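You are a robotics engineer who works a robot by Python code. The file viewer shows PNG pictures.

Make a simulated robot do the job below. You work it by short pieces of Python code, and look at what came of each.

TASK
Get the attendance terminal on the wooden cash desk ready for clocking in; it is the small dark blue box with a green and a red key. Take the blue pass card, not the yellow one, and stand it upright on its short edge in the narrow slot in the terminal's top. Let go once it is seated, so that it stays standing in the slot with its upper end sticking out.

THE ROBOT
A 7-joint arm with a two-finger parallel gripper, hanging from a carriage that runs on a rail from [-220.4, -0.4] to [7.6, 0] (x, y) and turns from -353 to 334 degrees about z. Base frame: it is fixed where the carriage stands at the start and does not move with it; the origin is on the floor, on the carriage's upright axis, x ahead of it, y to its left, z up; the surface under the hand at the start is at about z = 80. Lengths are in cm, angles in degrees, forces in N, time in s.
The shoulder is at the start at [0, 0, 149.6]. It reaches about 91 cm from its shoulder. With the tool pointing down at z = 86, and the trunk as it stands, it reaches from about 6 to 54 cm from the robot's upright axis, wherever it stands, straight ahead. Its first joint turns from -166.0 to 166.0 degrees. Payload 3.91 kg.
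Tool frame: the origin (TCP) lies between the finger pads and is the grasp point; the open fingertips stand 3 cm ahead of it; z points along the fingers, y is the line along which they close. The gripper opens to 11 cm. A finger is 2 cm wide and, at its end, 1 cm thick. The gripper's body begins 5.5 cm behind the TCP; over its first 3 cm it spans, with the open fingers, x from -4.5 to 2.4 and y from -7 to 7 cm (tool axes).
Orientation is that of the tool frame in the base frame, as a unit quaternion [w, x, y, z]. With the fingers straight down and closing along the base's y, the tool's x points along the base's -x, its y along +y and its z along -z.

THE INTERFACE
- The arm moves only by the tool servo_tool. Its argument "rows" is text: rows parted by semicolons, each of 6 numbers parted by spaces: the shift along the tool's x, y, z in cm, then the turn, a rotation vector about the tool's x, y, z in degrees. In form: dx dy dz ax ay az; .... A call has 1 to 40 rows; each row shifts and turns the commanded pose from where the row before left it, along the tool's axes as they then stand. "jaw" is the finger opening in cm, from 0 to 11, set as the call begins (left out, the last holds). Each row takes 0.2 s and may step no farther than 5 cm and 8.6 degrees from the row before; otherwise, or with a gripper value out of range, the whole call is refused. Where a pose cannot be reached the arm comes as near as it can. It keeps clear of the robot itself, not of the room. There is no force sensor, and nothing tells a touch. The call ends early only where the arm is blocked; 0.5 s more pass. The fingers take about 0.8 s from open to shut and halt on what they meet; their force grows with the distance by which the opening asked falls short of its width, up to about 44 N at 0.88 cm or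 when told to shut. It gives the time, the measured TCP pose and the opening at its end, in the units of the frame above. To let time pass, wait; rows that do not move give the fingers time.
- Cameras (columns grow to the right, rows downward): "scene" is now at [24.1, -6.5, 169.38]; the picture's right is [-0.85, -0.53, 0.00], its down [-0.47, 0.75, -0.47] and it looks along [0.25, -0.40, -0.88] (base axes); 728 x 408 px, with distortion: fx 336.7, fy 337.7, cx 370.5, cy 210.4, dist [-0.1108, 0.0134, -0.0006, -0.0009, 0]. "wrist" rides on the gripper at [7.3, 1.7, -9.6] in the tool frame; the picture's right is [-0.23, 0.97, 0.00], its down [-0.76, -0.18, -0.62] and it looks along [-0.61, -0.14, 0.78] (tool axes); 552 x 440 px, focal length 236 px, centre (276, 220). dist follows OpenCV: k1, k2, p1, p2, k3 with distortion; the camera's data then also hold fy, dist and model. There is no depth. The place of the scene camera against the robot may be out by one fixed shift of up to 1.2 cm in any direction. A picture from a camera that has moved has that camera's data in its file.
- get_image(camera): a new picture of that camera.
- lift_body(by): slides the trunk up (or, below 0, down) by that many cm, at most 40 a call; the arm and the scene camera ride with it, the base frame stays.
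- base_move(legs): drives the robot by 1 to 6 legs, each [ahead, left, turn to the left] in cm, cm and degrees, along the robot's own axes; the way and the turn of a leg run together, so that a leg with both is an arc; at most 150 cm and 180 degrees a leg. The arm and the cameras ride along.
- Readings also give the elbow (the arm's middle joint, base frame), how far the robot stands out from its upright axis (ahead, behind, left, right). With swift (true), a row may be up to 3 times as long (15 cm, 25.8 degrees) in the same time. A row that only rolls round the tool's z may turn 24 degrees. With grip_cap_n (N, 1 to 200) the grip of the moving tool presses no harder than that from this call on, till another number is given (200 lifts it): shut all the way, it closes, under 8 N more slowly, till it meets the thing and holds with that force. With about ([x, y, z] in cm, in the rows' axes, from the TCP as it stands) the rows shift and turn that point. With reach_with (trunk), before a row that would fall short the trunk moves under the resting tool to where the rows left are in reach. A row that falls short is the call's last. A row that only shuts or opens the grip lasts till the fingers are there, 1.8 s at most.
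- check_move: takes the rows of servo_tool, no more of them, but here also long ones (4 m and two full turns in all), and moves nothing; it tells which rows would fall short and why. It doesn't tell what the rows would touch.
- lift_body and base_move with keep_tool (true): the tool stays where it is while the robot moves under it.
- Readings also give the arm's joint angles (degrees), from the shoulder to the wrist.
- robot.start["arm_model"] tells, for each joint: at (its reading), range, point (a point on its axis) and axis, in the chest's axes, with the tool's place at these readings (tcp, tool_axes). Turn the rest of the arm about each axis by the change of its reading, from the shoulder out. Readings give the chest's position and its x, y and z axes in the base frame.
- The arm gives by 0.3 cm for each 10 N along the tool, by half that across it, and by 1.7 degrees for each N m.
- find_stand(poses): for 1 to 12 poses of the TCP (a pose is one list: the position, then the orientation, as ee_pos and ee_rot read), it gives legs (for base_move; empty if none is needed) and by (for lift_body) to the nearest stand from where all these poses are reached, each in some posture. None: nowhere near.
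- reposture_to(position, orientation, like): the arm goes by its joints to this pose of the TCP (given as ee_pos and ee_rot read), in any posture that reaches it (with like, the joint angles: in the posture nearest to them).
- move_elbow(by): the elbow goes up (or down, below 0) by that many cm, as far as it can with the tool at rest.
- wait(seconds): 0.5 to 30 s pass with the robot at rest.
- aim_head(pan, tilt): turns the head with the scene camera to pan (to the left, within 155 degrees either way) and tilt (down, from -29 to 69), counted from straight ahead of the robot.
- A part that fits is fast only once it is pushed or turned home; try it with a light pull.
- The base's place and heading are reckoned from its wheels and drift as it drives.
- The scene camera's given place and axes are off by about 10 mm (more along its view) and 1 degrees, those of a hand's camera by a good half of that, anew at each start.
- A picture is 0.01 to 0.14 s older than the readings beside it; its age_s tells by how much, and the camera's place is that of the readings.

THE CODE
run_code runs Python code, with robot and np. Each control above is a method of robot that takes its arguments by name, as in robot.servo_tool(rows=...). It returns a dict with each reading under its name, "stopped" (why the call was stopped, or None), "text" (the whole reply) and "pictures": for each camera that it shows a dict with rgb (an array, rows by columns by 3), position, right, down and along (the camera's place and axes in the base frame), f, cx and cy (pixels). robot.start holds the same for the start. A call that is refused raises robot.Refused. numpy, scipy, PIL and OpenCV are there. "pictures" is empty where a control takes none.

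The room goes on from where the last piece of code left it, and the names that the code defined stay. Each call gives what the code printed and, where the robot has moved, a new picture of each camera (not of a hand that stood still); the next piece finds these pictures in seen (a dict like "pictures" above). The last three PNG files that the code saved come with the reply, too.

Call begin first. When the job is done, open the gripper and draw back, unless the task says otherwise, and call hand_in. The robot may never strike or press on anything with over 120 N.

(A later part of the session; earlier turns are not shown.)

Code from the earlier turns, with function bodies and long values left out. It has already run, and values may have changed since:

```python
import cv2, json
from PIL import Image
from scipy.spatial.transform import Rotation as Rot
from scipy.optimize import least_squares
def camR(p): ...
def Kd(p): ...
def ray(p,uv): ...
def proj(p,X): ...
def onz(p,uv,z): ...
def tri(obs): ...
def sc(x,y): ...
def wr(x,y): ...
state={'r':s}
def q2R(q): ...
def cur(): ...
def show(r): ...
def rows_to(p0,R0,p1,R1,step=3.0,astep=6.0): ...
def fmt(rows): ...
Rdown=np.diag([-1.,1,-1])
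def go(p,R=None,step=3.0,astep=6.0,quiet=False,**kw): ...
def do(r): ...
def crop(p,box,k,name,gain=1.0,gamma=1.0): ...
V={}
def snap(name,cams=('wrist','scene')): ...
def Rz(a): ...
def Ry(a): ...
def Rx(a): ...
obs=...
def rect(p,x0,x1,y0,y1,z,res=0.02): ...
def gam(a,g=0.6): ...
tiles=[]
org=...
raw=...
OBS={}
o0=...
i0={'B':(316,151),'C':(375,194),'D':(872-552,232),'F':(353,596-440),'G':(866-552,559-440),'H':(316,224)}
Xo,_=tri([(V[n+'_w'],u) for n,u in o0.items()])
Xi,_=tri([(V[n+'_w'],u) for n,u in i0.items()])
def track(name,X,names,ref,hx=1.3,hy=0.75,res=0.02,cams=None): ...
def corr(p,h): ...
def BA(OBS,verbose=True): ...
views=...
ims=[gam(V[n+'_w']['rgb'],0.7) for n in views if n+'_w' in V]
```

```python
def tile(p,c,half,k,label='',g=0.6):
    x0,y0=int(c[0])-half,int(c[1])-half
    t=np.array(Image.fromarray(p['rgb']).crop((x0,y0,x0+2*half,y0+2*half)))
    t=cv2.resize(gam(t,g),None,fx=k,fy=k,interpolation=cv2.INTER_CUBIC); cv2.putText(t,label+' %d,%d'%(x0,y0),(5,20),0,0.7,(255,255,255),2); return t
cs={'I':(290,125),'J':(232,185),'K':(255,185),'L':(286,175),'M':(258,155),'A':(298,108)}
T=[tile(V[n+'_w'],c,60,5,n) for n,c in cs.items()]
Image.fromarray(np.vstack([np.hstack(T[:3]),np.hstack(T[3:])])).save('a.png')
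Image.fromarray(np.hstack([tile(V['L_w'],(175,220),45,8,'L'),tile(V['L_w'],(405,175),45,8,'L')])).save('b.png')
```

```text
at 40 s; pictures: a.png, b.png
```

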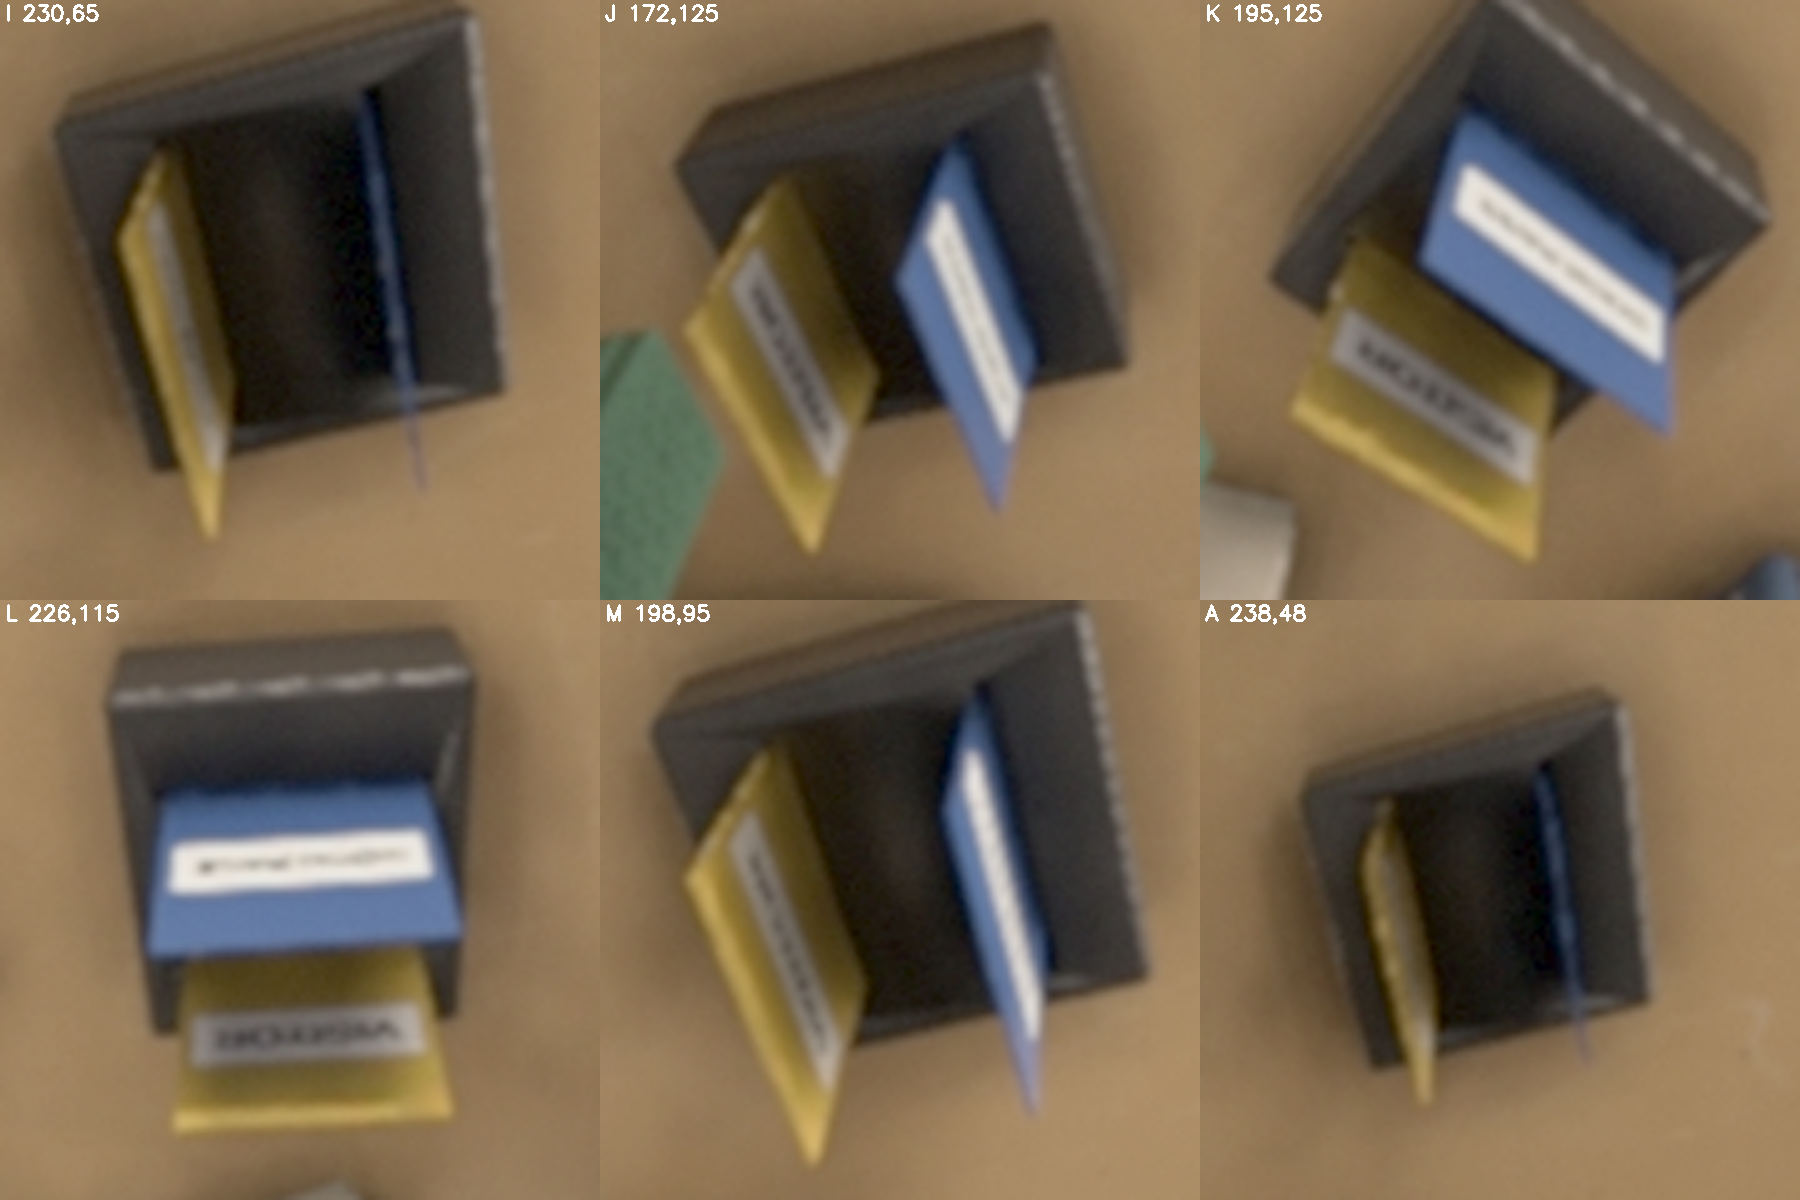

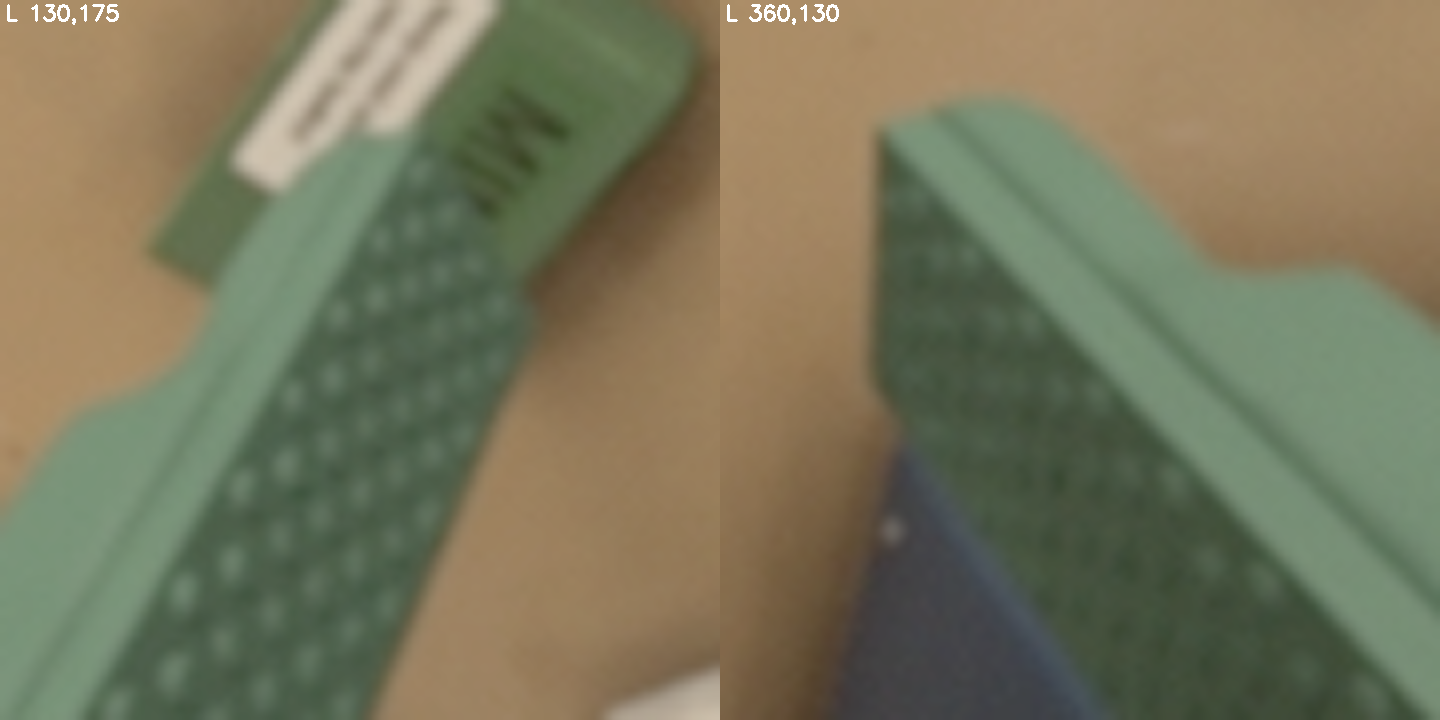

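```python
org2={'I':(230,65,0,0),'J':(172,125,600,0),'K':(195,125,1200,0),'L':(226,115,0,600),'M':(198,95,600,600),'A':(238,48,1200,600)}
raw2={'bt1':{'I':(424,492),'J':(1000,516),'K':(1670,439),'L':(463,940),'M':(1034,1118),'A':(1588,1064)},
'bt0':{'J':(895,279),'K':(1419,263),'L':(148,958),'M':(942,810)},
'bb0':{'I':(365,92),'J':(958,137),'K':(1467,103),'L':(165,790),'M':(978,688),'A':(1545,768)},
'bb1':{'J':(1036,355),'K':(1676,265),'L':(426,780),'M':(1048,950)},
'yt1':{'I':(213,541),'J':(813,556),'K':(1535,563),'L':(454,1116),'M':(815,1168),'A':(1426,1106)},
'yt0':{'I':(118,238),'J':(685,328),'K':(1291,412),'L':(174,1134),'M':(686,880)},
'hc':{'I':(506,391),'J':(1130,364),'K':(1772,220),'M':(1149,977),'A':(1651,999)},
'hd':{'I':(54,130),'J':(675,165),'K':(1270,277),'L':(155,1034),'M':(653,728),'A':(1302,795)}}
for k,d in raw2.items():
    OBS[k]={}
    for n,(x,y) in d.items():
        x0,y0,ox,oy=org2[n];OBS[k][n]=np.array([x0+(x-ox+.5)/5-.5,y0+(y-oy+.5)/5-.5])
# nominal mount
Cn=np.mean([V[n+'_pose'][1].T@camR(V[n+'_w']) for n in 'BCDEFGHIJKLM'],0);u,_,vt=np.linalg.svd(Cn);Cn=u@vt
tn=np.array([7.3,1.7,-9.6]);print(np.mean([V[n+'_pose'][1].T@(V[n+'_w']['position']-V[n+'_pose'][0]) for n in 'BCDEFGHIJKLM'],0))
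def mk(P,R,h):
    C=R@Cn@Rot.from_rotvec(np.radians(h[3:6])).as_matrix()
    return dict(position=P+R@(tn+h[:3]),right=C[:,0],down=C[:,1],along=C[:,2],f=235.8,cx=276.,cy=220.)
def pj(c,X):
    Xc=(np.atleast_2d(X)-c['position'])@camR(c); return Xc[:,:2]/Xc[:,2:]*c['f']+[c['cx'],c['cy']]
FT=np.array([[1,-5.5,3],[-1,-5.5,3],[1,5.5,3],[-1,5.5,3.]])
FU=np.array([[130+420/8-.5,175+130/8-.5],[130+535/8-.5,175+320/8-.5],[360+(877-720)/8-.5,130+127/8-.5],[360+(870-720)/8-.5,130+380/8-.5]])
print(pj(mk(np.zeros(3),np.eye(3),np.zeros(6)),FT),FU)
def poses_of(n):
    P,R=V[n+'_pose'];p=V[n+'_w'];R2=camR(p)@Cn.T;u,_,vt=np.linalg.svd(R2);R2=u@vt;return P,R,np.array(p['position'])-R2@tn,R2
def BA2(OBS,usef=True,verbose=True):
    names=list(OBS);vs=sorted({n for k in names for n in OBS[k]})
    X0=np.array([tri([(V[n+'_w'],u) for n,u in OBS[k].items()])[0] for k in names]);PS={n:poses_of(n) for n in vs}
    nv=len(vs)
    def un(x):
        h=x[:6];D=x[6:6+6*nv].reshape(-1,6);X=x[6+6*nv:].reshape(-1,3)
        PP={n:((PS[n][0]+PS[n][2])/2+d[:3],Rot.from_rotvec(np.radians(d[3:])).as_matrix()@PS[n][3]) for n,d in zip(vs,D)}
        return h,D,X,PP
    def f(x):
        h,D,X,PP=un(x);cams={n:mk(*PP[n],h) for n in vs};res=[]
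        for k,Xk in zip(names,X):
            for n,u in OBS[k].items(): res+=list((pj(cams[n],Xk)[0]-u)/0.4)
        if usef: res+=list(((pj(mk(np.zeros(3),np.eye(3),h),FT)-FU)/1.5).ravel())
        return np.r_[res,h[:3]/0.4,h[3:]/0.6,(D[:,:3]/0.06).ravel(),(D[:,3:]/0.12).ravel()]
    o=least_squares(f,np.r_[np.zeros(6+6*nv),X0.ravel()],loss='soft_l1')
    sd=np.sqrt(np.diag(np.linalg.inv(o.jac.T@o.jac)));h,D,X,PP=un(o.x);X=dict(zip(names,X))
    if verbose:
        print('h',h,'sd',sd[:6],'cost',o.cost)
        for i,k in enumerate(names): print(k,X[k],sd[6+6*nv+3*i:9+6*nv+3*i],'rms',np.sqrt(np.mean([(pj(mk(*PP[n],h),X[k])[0]-u)**2 for n,u in OBS[k].items()])).round(2))
        print('finger res',(pj(mk(np.zeros(3),np.eye(3),h),FT)-FU).ravel())
        for n in vs: print(n,'tcp read-fit',PS[n][0]-PP[n][0],'cam read-fit',PS[n][2]-PP[n][0])
    return h,X,PP
h,X,PP=BA2(OBS,False); h,X,PP=BA2(OBS,True)
```

```text
[ 7.25  1.69 -9.56]
[[186.49 191.23]
 [200.07 215.98]
 [368.16 152.72]
 [367.83 183.42]] [[182.   190.75]
 [196.38 214.5 ]
 [379.12 145.38]
 [378.25 177.  ]]
h [-0.44 -0.22  0.01 -0.33 -0.12  0.54] sd [0.11 0.11 0.4  0.25 0.31 0.31] cost 35.07065596801861
s0 [ 53.68 -32.91  90.5 ] [0.05 0.05 0.42] rms 0.31
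s1 [ 59.57 -32.87  90.49] [0.07 0.05 0.43] rms 0.59
out [ 53.6  -26.95  91.22] [0.06 0.06 0.42] rms 0.12
in [ 59.76 -26.8   91.24] [0.06 0.06 0.42] rms 0.12
bt1 [ 40.3  -18.33  89.86] [0.07 0.06 0.43] rms 0.2
bt0 [ 34.89 -18.47  89.73] [0.06 0.06 0.43] rms 0.08
bb0 [ 34.89 -17.96  83.94] [0.07 0.07 0.45] rms 0.46
bb1 [ 40.36 -17.86  84.1 ] [0.08 0.07 0.46] rms 0.87
yt1 [ 40.39 -22.29  89.83] [0.07 0.07 0.43] rms 0.16
yt0 [ 34.96 -22.45  89.66] [0.07 0.08 0.43] rms 0.29
hc [ 41.33 -15.85  83.82] [0.1  0.06 0.46] rms 0.21
hd [ 34.06 -23.93  83.99] [0.08 0.09 0.45] rms 0.2
finger res [ 4.61 -6.64  4.37 -4.78 -6.71 -3.45 -6.31 -2.87]
A tcp read-fit [ 0.   -0.01 -0.03] cam read-fit [-0.03  0.   -0.01]
B tcp read-fit [-0.06 -0.05 -0.02] cam read-fit [ 0.08 -0.03  0.04]
C tcp read-fit [-0.12 -0.04 -0.02] cam read-fit [ 0.05 -0.09 -0.02]
D tcp read-fit [-0.02  0.01  0.02] cam read-fit [-0.05  0.04 -0.04]
E tcp read-fit [-0.04 -0.03  0.02] cam read-fit [ 0.05  0.09 -0.07]
F tcp read-fit [0.1  0.   0.03] cam read-fit [ 0.01  0.07 -0.03]
G tcp read-fit [0.05 0.08 0.01] cam read-fit [-0.09 -0.12  0.05]
H tcp read-fit [ 0.03 -0.    0.01] cam read-fit [0.   0.04 0.02]
I tcp read-fit [-0.02  0.    0.05] cam read-fit [ 0.06 -0.03  0.02]
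J tcp read-fit [0.05 0.08 0.02] cam read-fit [ 0.01 -0.11 -0.  ]
K tcp read-fit [-0.06  0.   -0.02] cam read-fit [-0.   -0.05  0.01]
L tcp read-fit [-0.02 -0.03  0.12] cam read-fit [ 0.08  0.06 -0.09]
M tcp read-fit [-0.11  0.06  0.01] cam read-fit [ 0.03  0.04 -0.1 ]
h [-0.56 -0.26  0.77 -0.19 -0.1   0.57] sd [0.08 0.09 0.12 0.23 0.29 0.28] cost 39.36226869866293
s0 [ 53.72 -32.92  89.83] [0.05 0.05 0.15] rms 0.32
s1 [ 59.56 -32.87  89.82] [0.07 0.05 0.16] rms 0.58
out [ 53.64 -26.99  90.56] [0.05 0.05 0.14] rms 0.12
in [ 59.75 -26.85  90.57] [0.07 0.05 0.15] rms 0.12
bt1 [ 40.31 -18.34  89.17] [0.07 0.05 0.16] rms 0.2
bt0 [ 34.92 -18.47  89.06] [0.05 0.06 0.16] rms 0.07
bb0 [ 34.92 -17.97  83.27] [0.06 0.06 0.22] rms 0.46
bb1 [ 40.36 -17.88  83.43] [0.08 0.07 0.22] rms 0.88
yt1 [ 40.4  -22.28  89.13] [0.07 0.07 0.16] rms 0.15
yt0 [ 34.99 -22.44  88.97] [0.06 0.07 0.17] rms 0.3
hc [ 41.32 -15.87  83.15] [0.1  0.06 0.23] rms 0.2
hd [ 34.1  -23.92  83.3 ] [0.07 0.09 0.21] rms 0.19
finger res [ 0.4  -1.24  1.12  1.37 -1.27  0.19 -1.36  2.08]
A tcp read-fit [ 0.01 -0.01 -0.02] cam read-fit [-0.03 -0.   -0.  ]
B tcp read-fit [-0.06 -0.03 -0.01] cam read-fit [ 0.09 -0.01  0.05]
C tcp read-fit [-0.11 -0.06 -0.02] cam read-fit [ 0.06 -0.11 -0.02]
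D tcp read-fit [-0.04  0.03  0.01] cam read-fit [-0.07  0.06 -0.05]
E tcp read-fit [-0.03 -0.05  0.03] cam read-fit [ 0.06  0.06 -0.07]
F tcp read-fit [ 0.1  -0.01  0.04] cam read-fit [ 0.01  0.06 -0.03]
G tcp read-fit [0.03 0.08 0.01] cam read-fit [-0.11 -0.12  0.05]
H tcp read-fit [0.04 0.01 0.01] cam read-fit [0.01 0.05 0.02]
I tcp read-fit [-0.01 -0.01  0.06] cam read-fit [ 0.08 -0.05  0.03]
J tcp read-fit [0.05 0.1  0.01] cam read-fit [ 0.01 -0.09 -0.01]
K tcp read-fit [-0.06  0.   -0.03] cam read-fit [-0.   -0.05  0.01]
L tcp read-fit [-0.05 -0.04  0.12] cam read-fit [ 0.05  0.06 -0.08]
M tcp read-fit [-0.1   0.06  0.01] cam read-fit [ 0.05  0.04 -0.1 ]
at 40 s; pictures: none, as the robot has not moved
```

```python
Rg=Rz(1.3)@Rdown
r=go([38.5,-17.85,94],Rg,step=1.5,jaw=3.0)
state['r']=robot.wait(seconds=0.5)
snap('N')
def camof(n):
    P,R,P2,R2=poses_of(n); return mk((P+P2)/2,R2,h)
def overlay(n,pts,c,half,k,name=None,cam=None,g=0.6):
    t=tile(V[n+'_w'],c,half,k,n,g);x0,y0=int(c[0])-half,int(c[1])-half
    for u in pj(cam or camof(n),np.array(pts)):
        cv2.circle(t,(int((u[0]+.5-x0)*k),int((u[1]+.5-y0)*k)),4,(255,0,0),1)
    if name: Image.fromarray(t).save(name)
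    return t
overlay('N',[X[k] for k in ['bt0','bt1','bb0','bb1','yt0','yt1']],(265,175),90,6,'a.png')
print(poses_of('N')[0],poses_of('N')[2])
```

```text
t 41.1 pos [38.63, -17.85, 94.07] rot [-0.003, -0.011, 1.0, 0.0] open 3.03 stopped None j [94.1, 65.2, -116.4, 114.6, 56.1, -79.0, 28.4] elbow [7.76, -31.62, 123.49]
[ 38.61 -17.86  94.07] [ 38.7  -17.98  93.9 ]
at 42 s; pictures: scene, wrist, a.png
```

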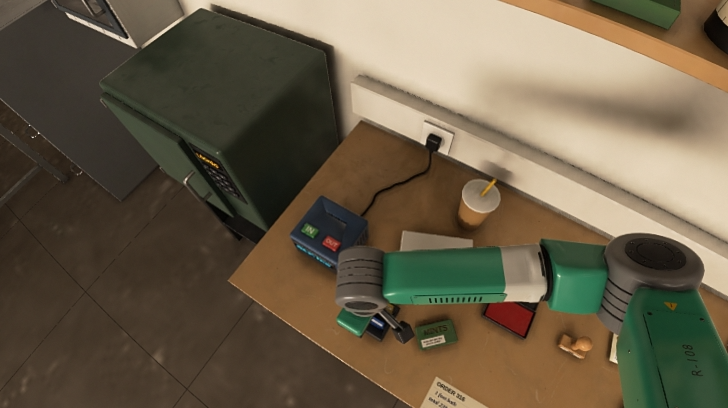

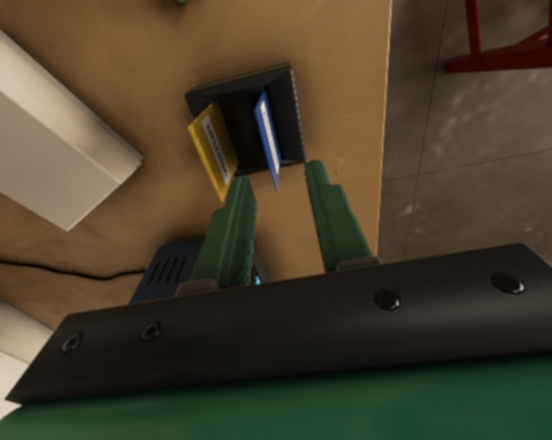

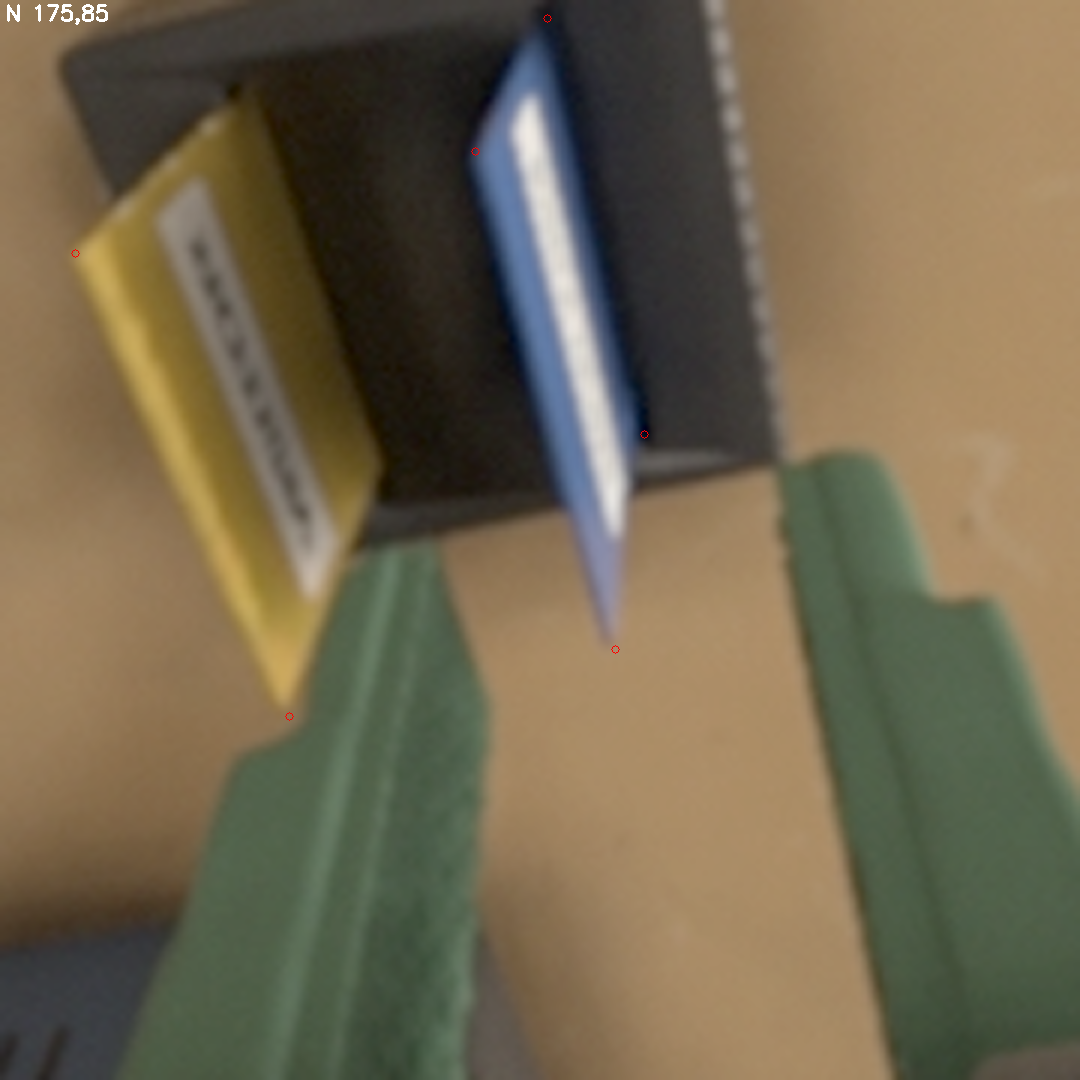

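```python
def rel(d,rot=(0,0,0),n=1,**kw):
    P,R=cur(); dd=R.T@np.array(d,float)/n; rr=R.T@np.array(rot,float)/n
    return do(robot.servo_tool(rows=fmt([list(dd)+list(rr)]*n),**kw))
rel([-0.05,0.03,-3.85],n=5)
state['r']=robot.wait(seconds=0.5)
snap('O')
overlay('O',[X[k] for k in ['bt0','bt1','bb0','bb1','yt0','yt1']],(265,185),90,6,'a.png')
print(poses_of('O')[0],poses_of('O')[2])
```

```text
t 43.0 pos [38.46, -17.87, 90.11] rot [-0.002, -0.011, 1.0, 0.0] open 3.03 stopped None j [93.7, 62.3, -119.3, 109.9, 52.9, -75.6, 27.1] elbow [8.55, -30.96, 121.42]
[ 38.46 -17.87  90.12] [ 38.55 -17.88  90.19]
at 44 s; pictures: scene, wrist, a.png
```

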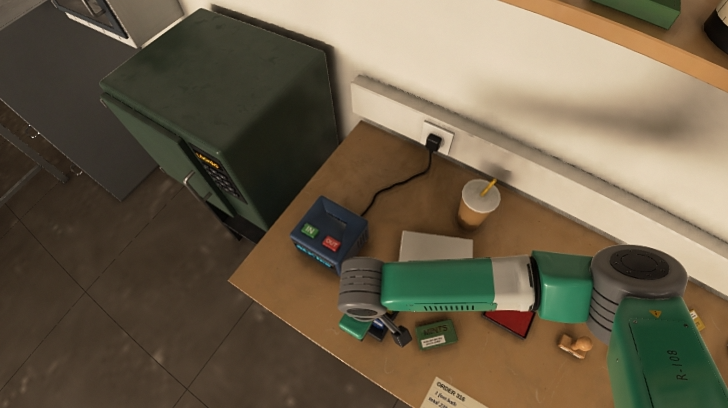

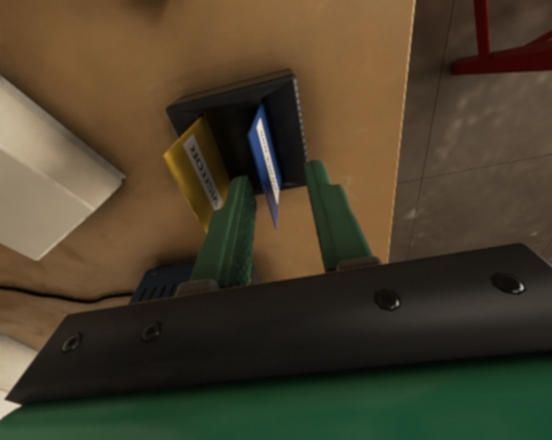

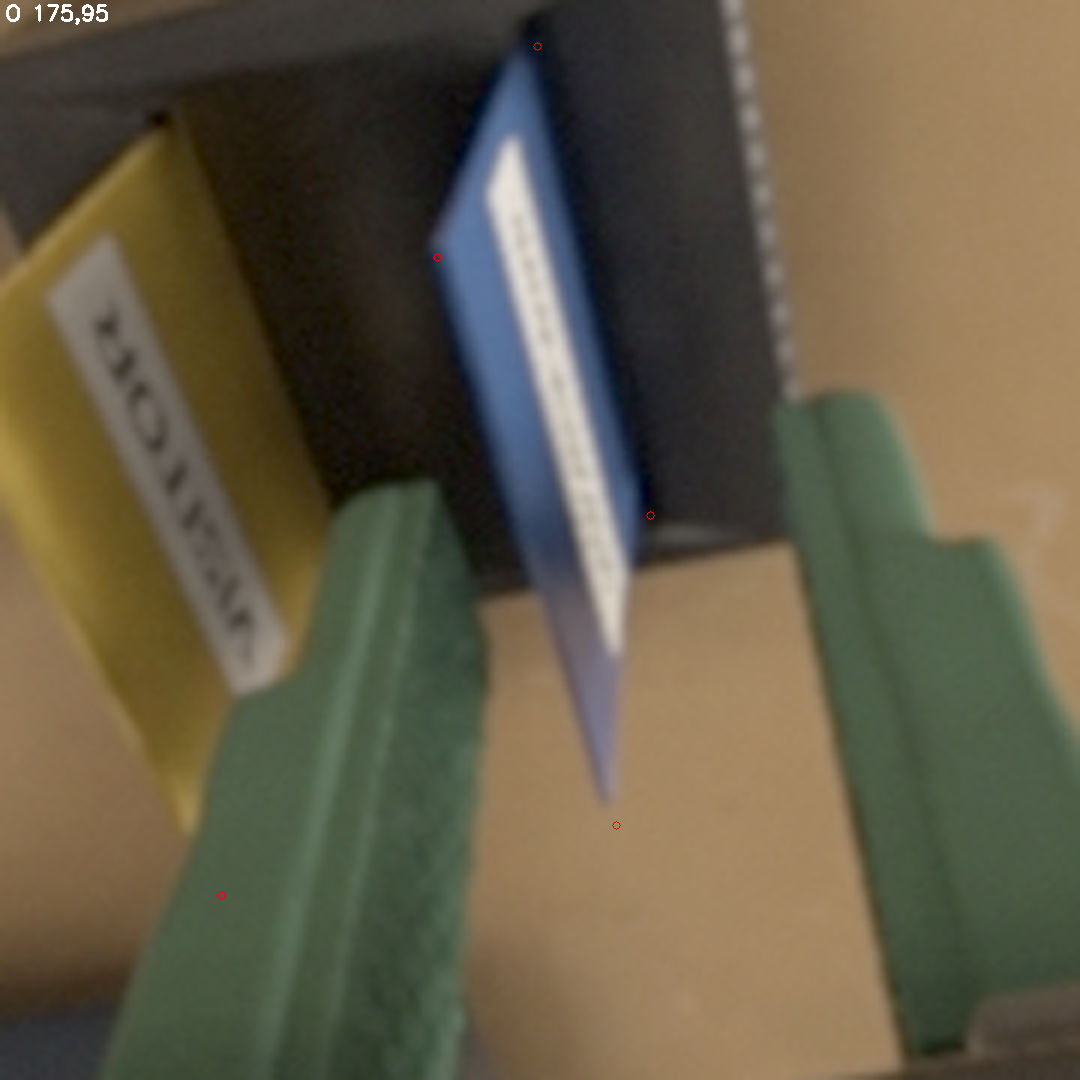

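```python
Z='0 0 0 0 0 0'
do(robot.servo_tool(rows=Z,jaw=1.4))
do(robot.servo_tool(rows=Z,jaw=0.7))
do(robot.servo_tool(rows=Z,jaw=0,grip_cap_n=7))
do(robot.servo_tool(rows=Z+';'+Z+';'+Z,jaw=0,grip_cap_n=15))
state['r']=robot.wait(seconds=0.5)
snap('P')
overlay('P',[X[k] for k in ['bt0','bt1','bb0','bb1','yt0','yt1','hc','hd']],(255,165),100,5,'a.png')
print(poses_of('P')[0],poses_of('P')[2])
```

```text
t 44.1 pos [38.46, -17.87, 90.12] rot [-0.002, -0.011, 1.0, 0.0] open 1.39 stopped None j [93.7, 62.3, -119.3, 109.9, 52.9, -75.6, 27.1] elbow [8.55, -30.96, 121.42]
t 44.7 pos [38.46, -17.87, 90.12] rot [-0.002, -0.011, 1.0, 0.0] open 0.65 stopped None j [93.7, 62.3, -119.3, 109.9, 52.9, -75.6, 27.1] elbow [8.55, -30.96, 121.42]
t 45.3 pos [38.46, -17.87, 90.12] rot [-0.002, -0.011, 1.0, 0.0] open 0.04 stopped None j [93.7, 62.3, -119.3, 109.9, 52.9, -75.6, 27.1] elbow [8.55, -30.96, 121.42]
t 46.0 pos [38.46, -17.87, 90.12] rot [-0.002, -0.011, 1.0, 0.0] open 0.04 stopped None j [93.7, 62.3, -119.3, 109.9, 52.9, -75.6, 27.1] elbow [8.55, -30.96, 121.42]
[ 38.46 -17.87  90.12] [ 38.55 -17.88  90.18]
at 47 s; pictures: scene, wrist, a.png
```

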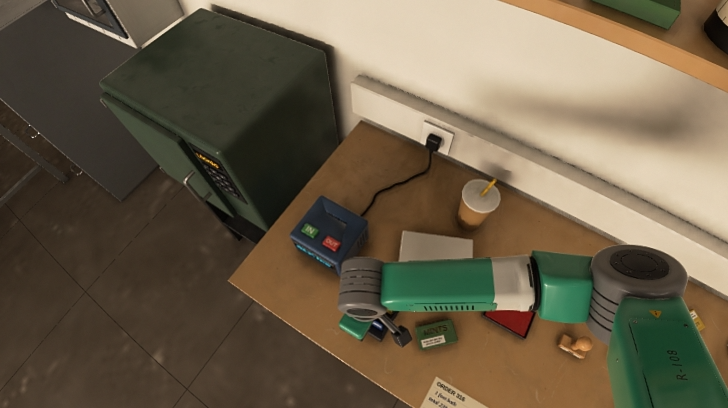

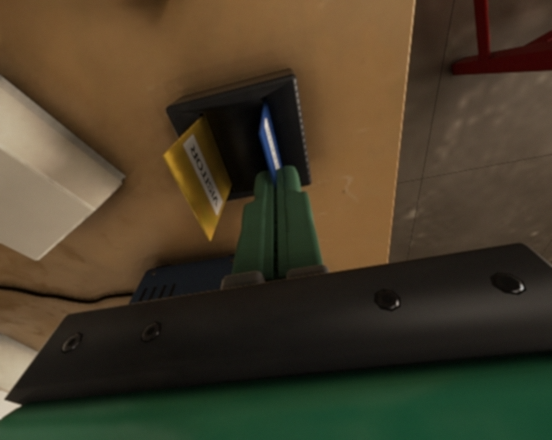

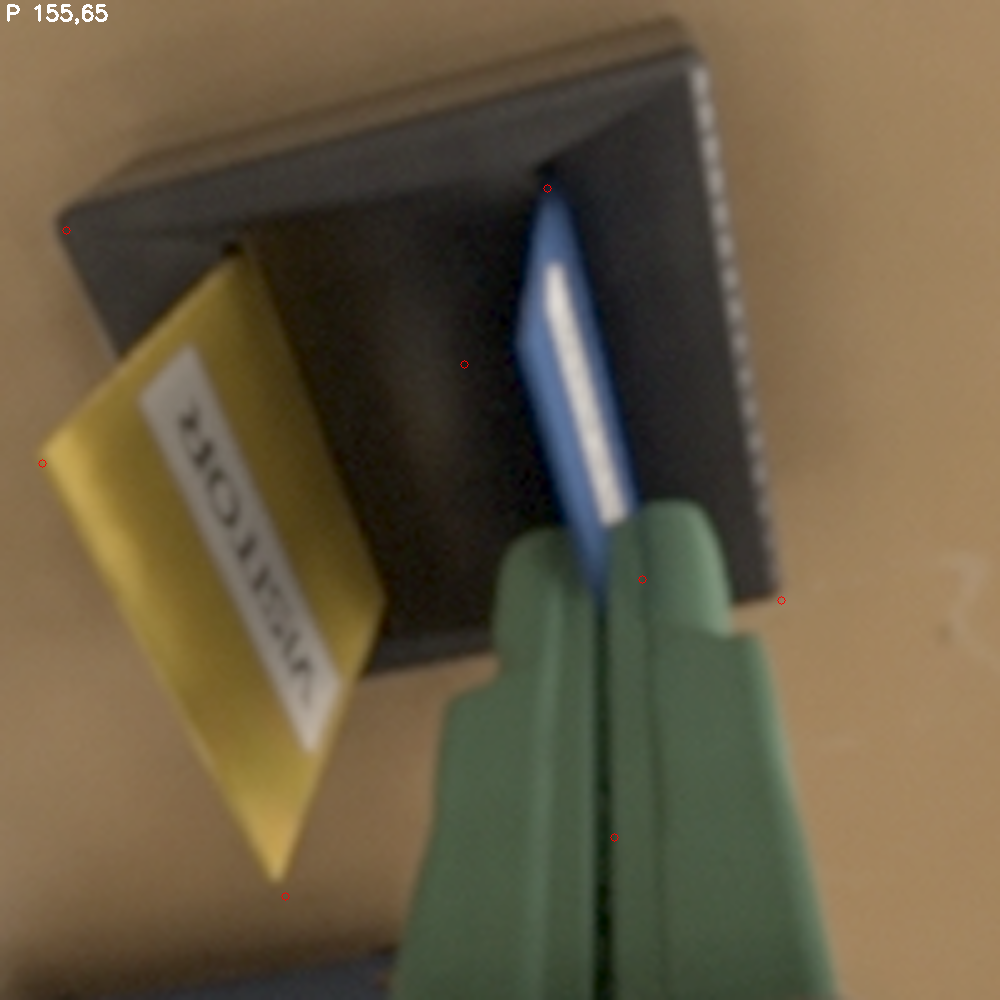

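```python
rel([0,0,1.5],n=4); snap('Q',('wrist',))
rel([0,0,3.5],n=6); state['r']=robot.wait(seconds=0.5); snap('R')
Image.fromarray(np.hstack([overlay(n,[X[k] for k in ['yt0','yt1','hc','hd']],(255,140),80,5) for n in 'QR'])).save('a.png')
```

```text
t 47.6 pos [38.44, -17.98, 91.62] rot [-0.002, -0.011, 1.0, 0.0] open 0.04 stopped None j [94.2, 63.3, -118.4, 111.9, 53.8, -76.9, 27.5] elbow [8.03, -31.36, 122.37]
t 49.2 pos [38.53, -17.75, 95.23] rot [0.0, -0.011, 1.0, 0.001] open 0.04 stopped None j [94.6, 65.5, -115.3, 116.0, 56.6, -80.3, 28.6] elbow [7.99, -31.69, 123.4]
at 50 s; pictures: scene, wrist, a.png
```

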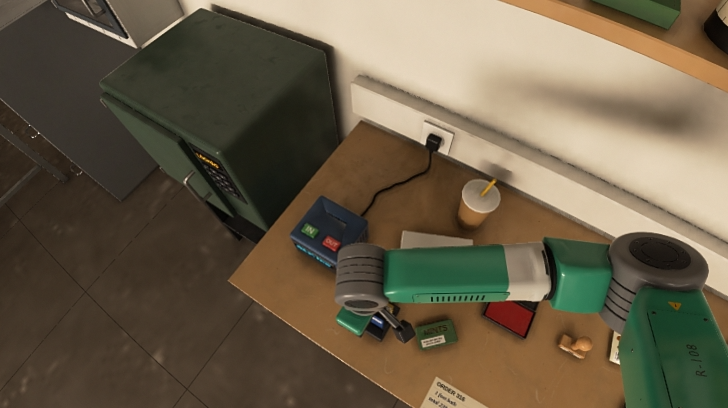

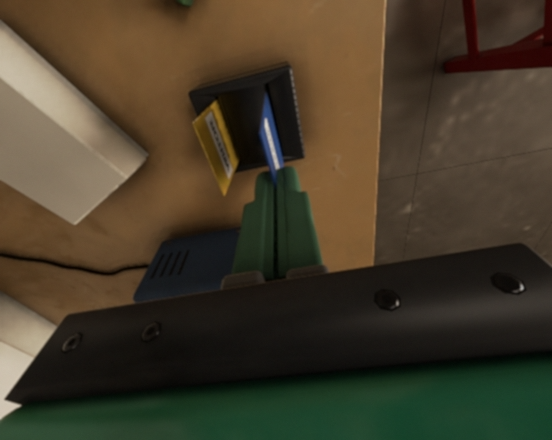

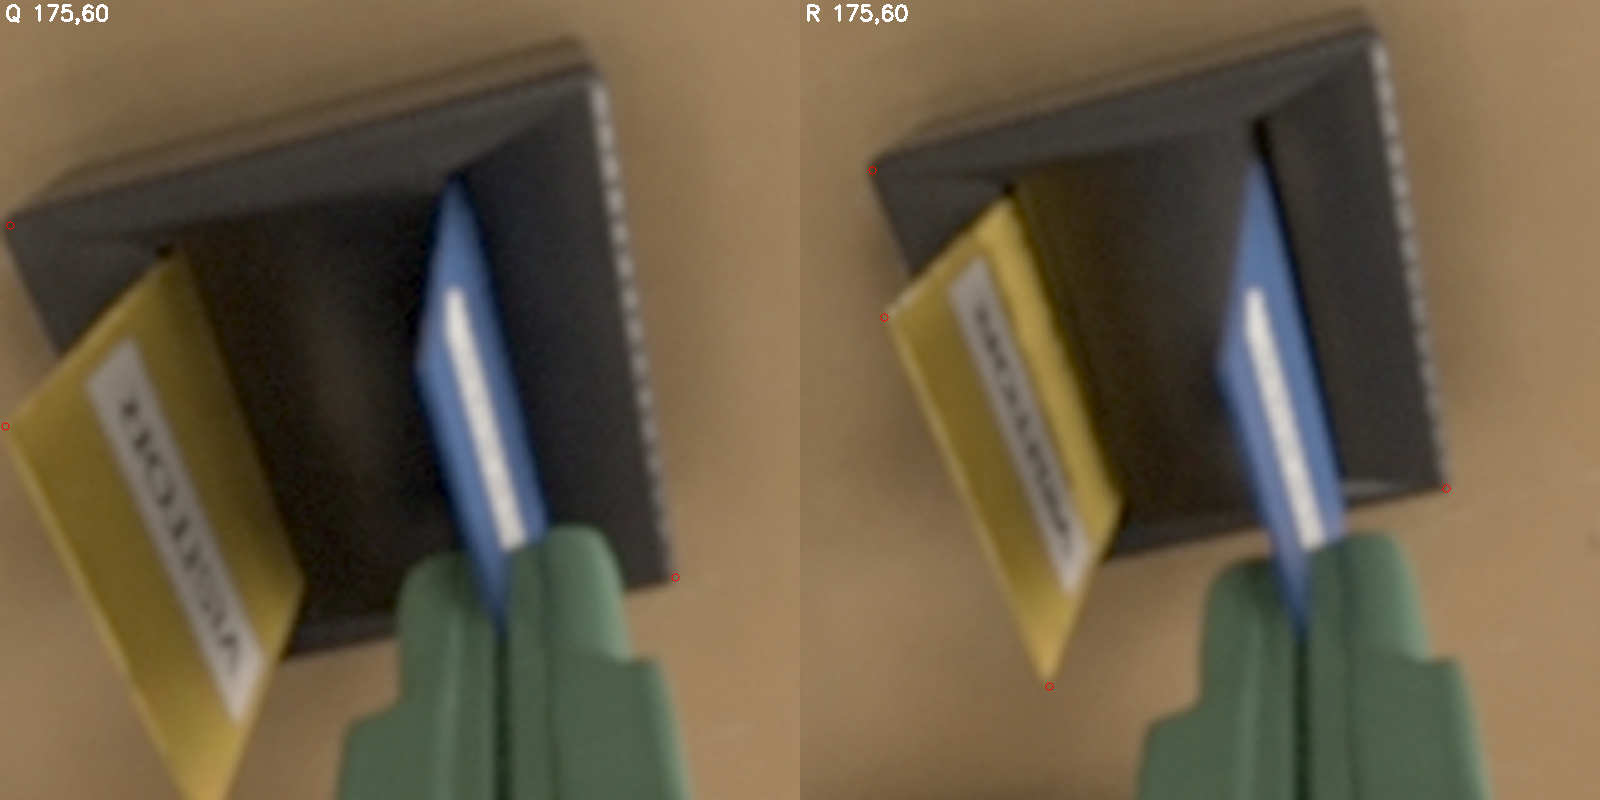

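```python
rel([0,0,7.5],n=5)
r=go([54,-16,103],Rdown,step=2.0)
state['r']=robot.wait(seconds=0.5); snap('S')
# expected card corners in the tool frame
CT=np.array([[3.6,0,1.06],[-1.8,0,1.06],[3.6,0,9.62],[-1.8,0,9.62]])
c0=mk(np.zeros(3),np.eye(3),h)
print(pj(c0,CT))
overlay('S',CT,(272,137),55,9,'a.png',cam=c0)
P,R=cur();u=proj(V['S_s'],P+R@np.array([0,0,5]))[0]
Image.fromarray(tile(V['S_s'],u,50,9,'S')).save('b.png')
```

```text
t 51.0 pos [38.55, -17.81, 102.42] rot [-0.001, -0.011, 1.0, 0.001] open 0.04 stopped None j [94.9, 70.6, -108.0, 123.4, 64.0, -86.6, 31.1] elbow [7.76, -33.41, 126.67]
t 53.1 pos [54.05, -16.12, 103.26] rot [0.001, -0.002, 1.0, 0.0] open 0.04 stopped None j [69.4, 70.1, -96.1, 97.1, 69.4, -86.5, 29.1] elbow [22.1, -29.89, 127.0]
[[259.04 134.77]
 [286.2  229.55]
 [265.31  92.56]
 [282.27 162.43]]
at 54 s; pictures: scene, wrist, a.png, b.png
```

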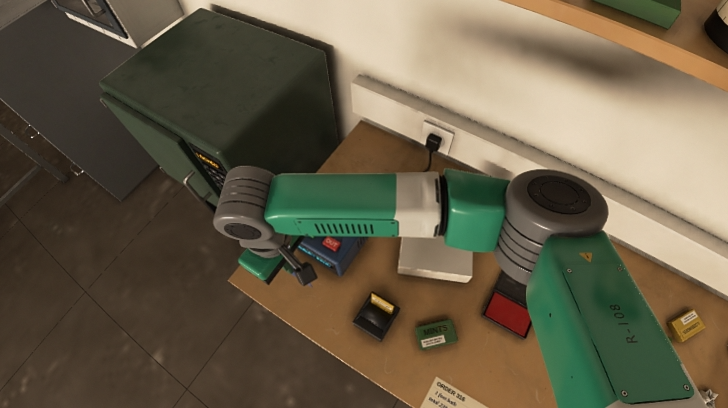

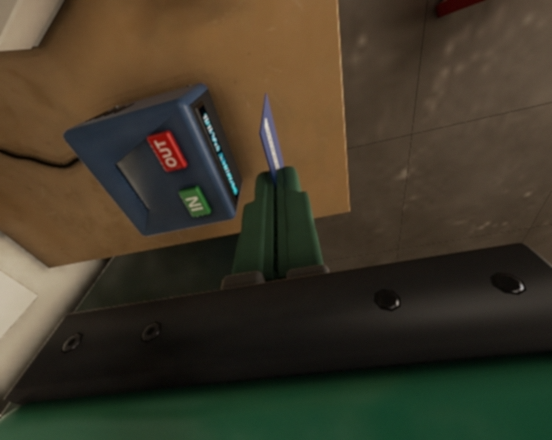

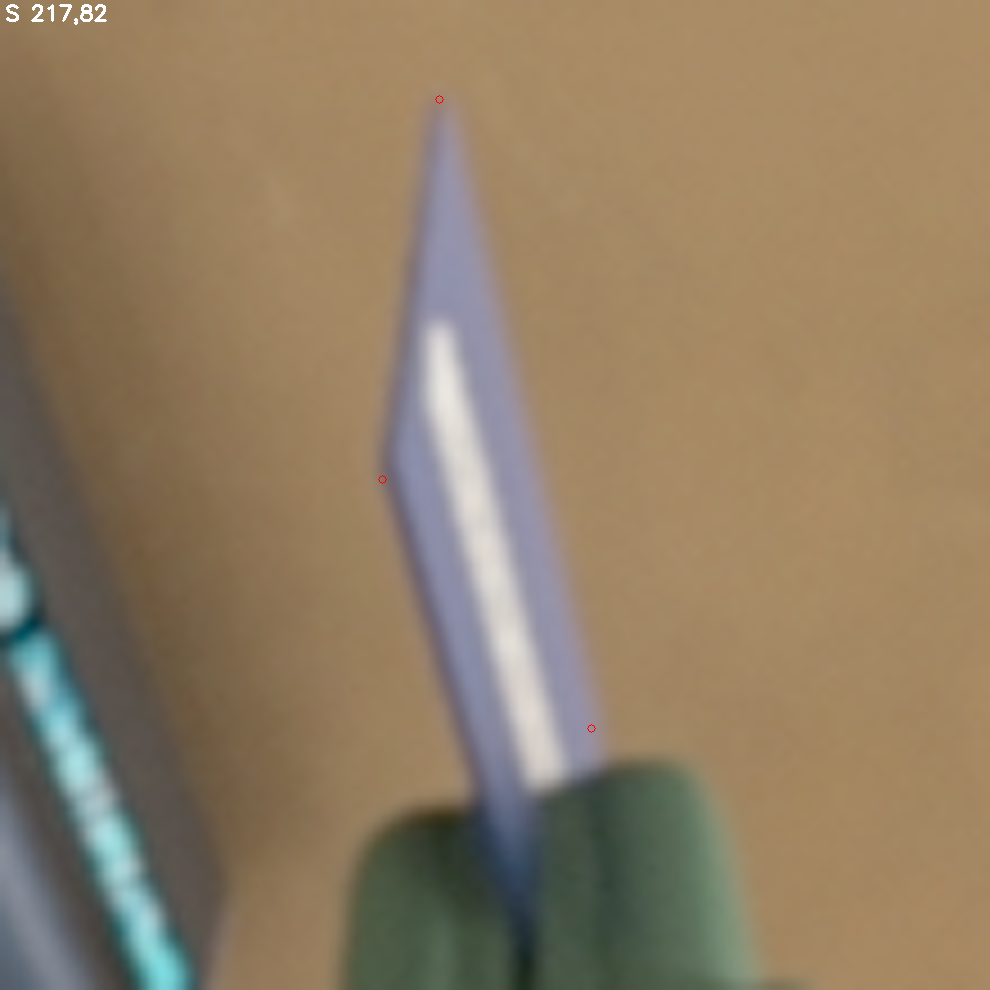

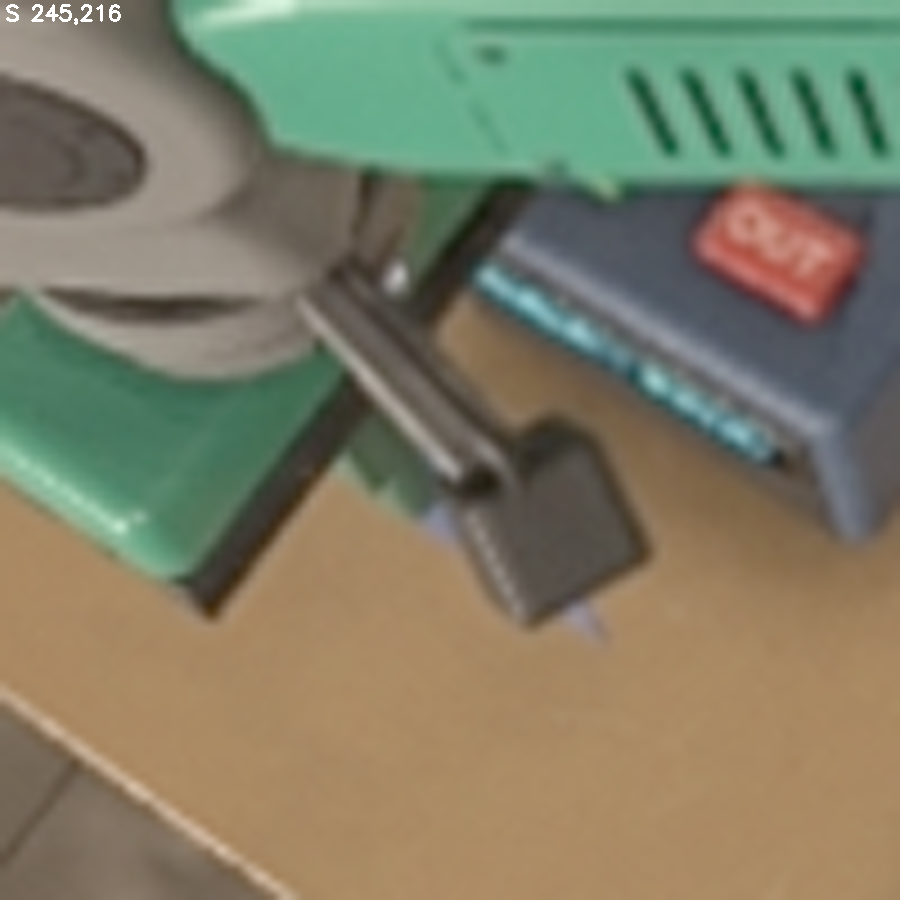

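```python
Rs=Rz(0.5)@Rdown
r=go([57.54,-32.9,103],Rs,step=2.0)
r=go([57.54,-32.9,101],Rs,step=0.7)
state['r']=robot.wait(seconds=0.5); snap('T')
print(poses_of('T')[0],poses_of('T')[2])
overlay('T',[X['s0'],X['s1']],(272,132),55,9,'a.png')
P,R=cur();u=proj(V['T_s'],P+R@np.array([0,0,8]))[0]
Image.fromarray(tile(V['T_s'],u,50,9,'T')).save('b.png')
```

```text
t 55.9 pos [57.34, -32.71, 102.91] rot [-0.002, -0.003, 1.0, 0.0] open 0.04 stopped None j [67.7, 73.4, -91.9, 67.9, 75.2, -82.4, 1.1] elbow [23.31, -30.09, 129.09]
t 56.9 pos [57.63, -33.05, 101.09] rot [0.002, -0.003, 1.0, -0.001] open 0.04 stopped None j [66.9, 71.6, -92.2, 65.6, 73.8, -80.3, 0.1] elbow [23.43, -29.34, 128.24]
[ 57.63 -33.05 101.1 ] [ 57.66 -32.96 100.97]
at 57 s; pictures: scene, wrist, a.png, b.png
```

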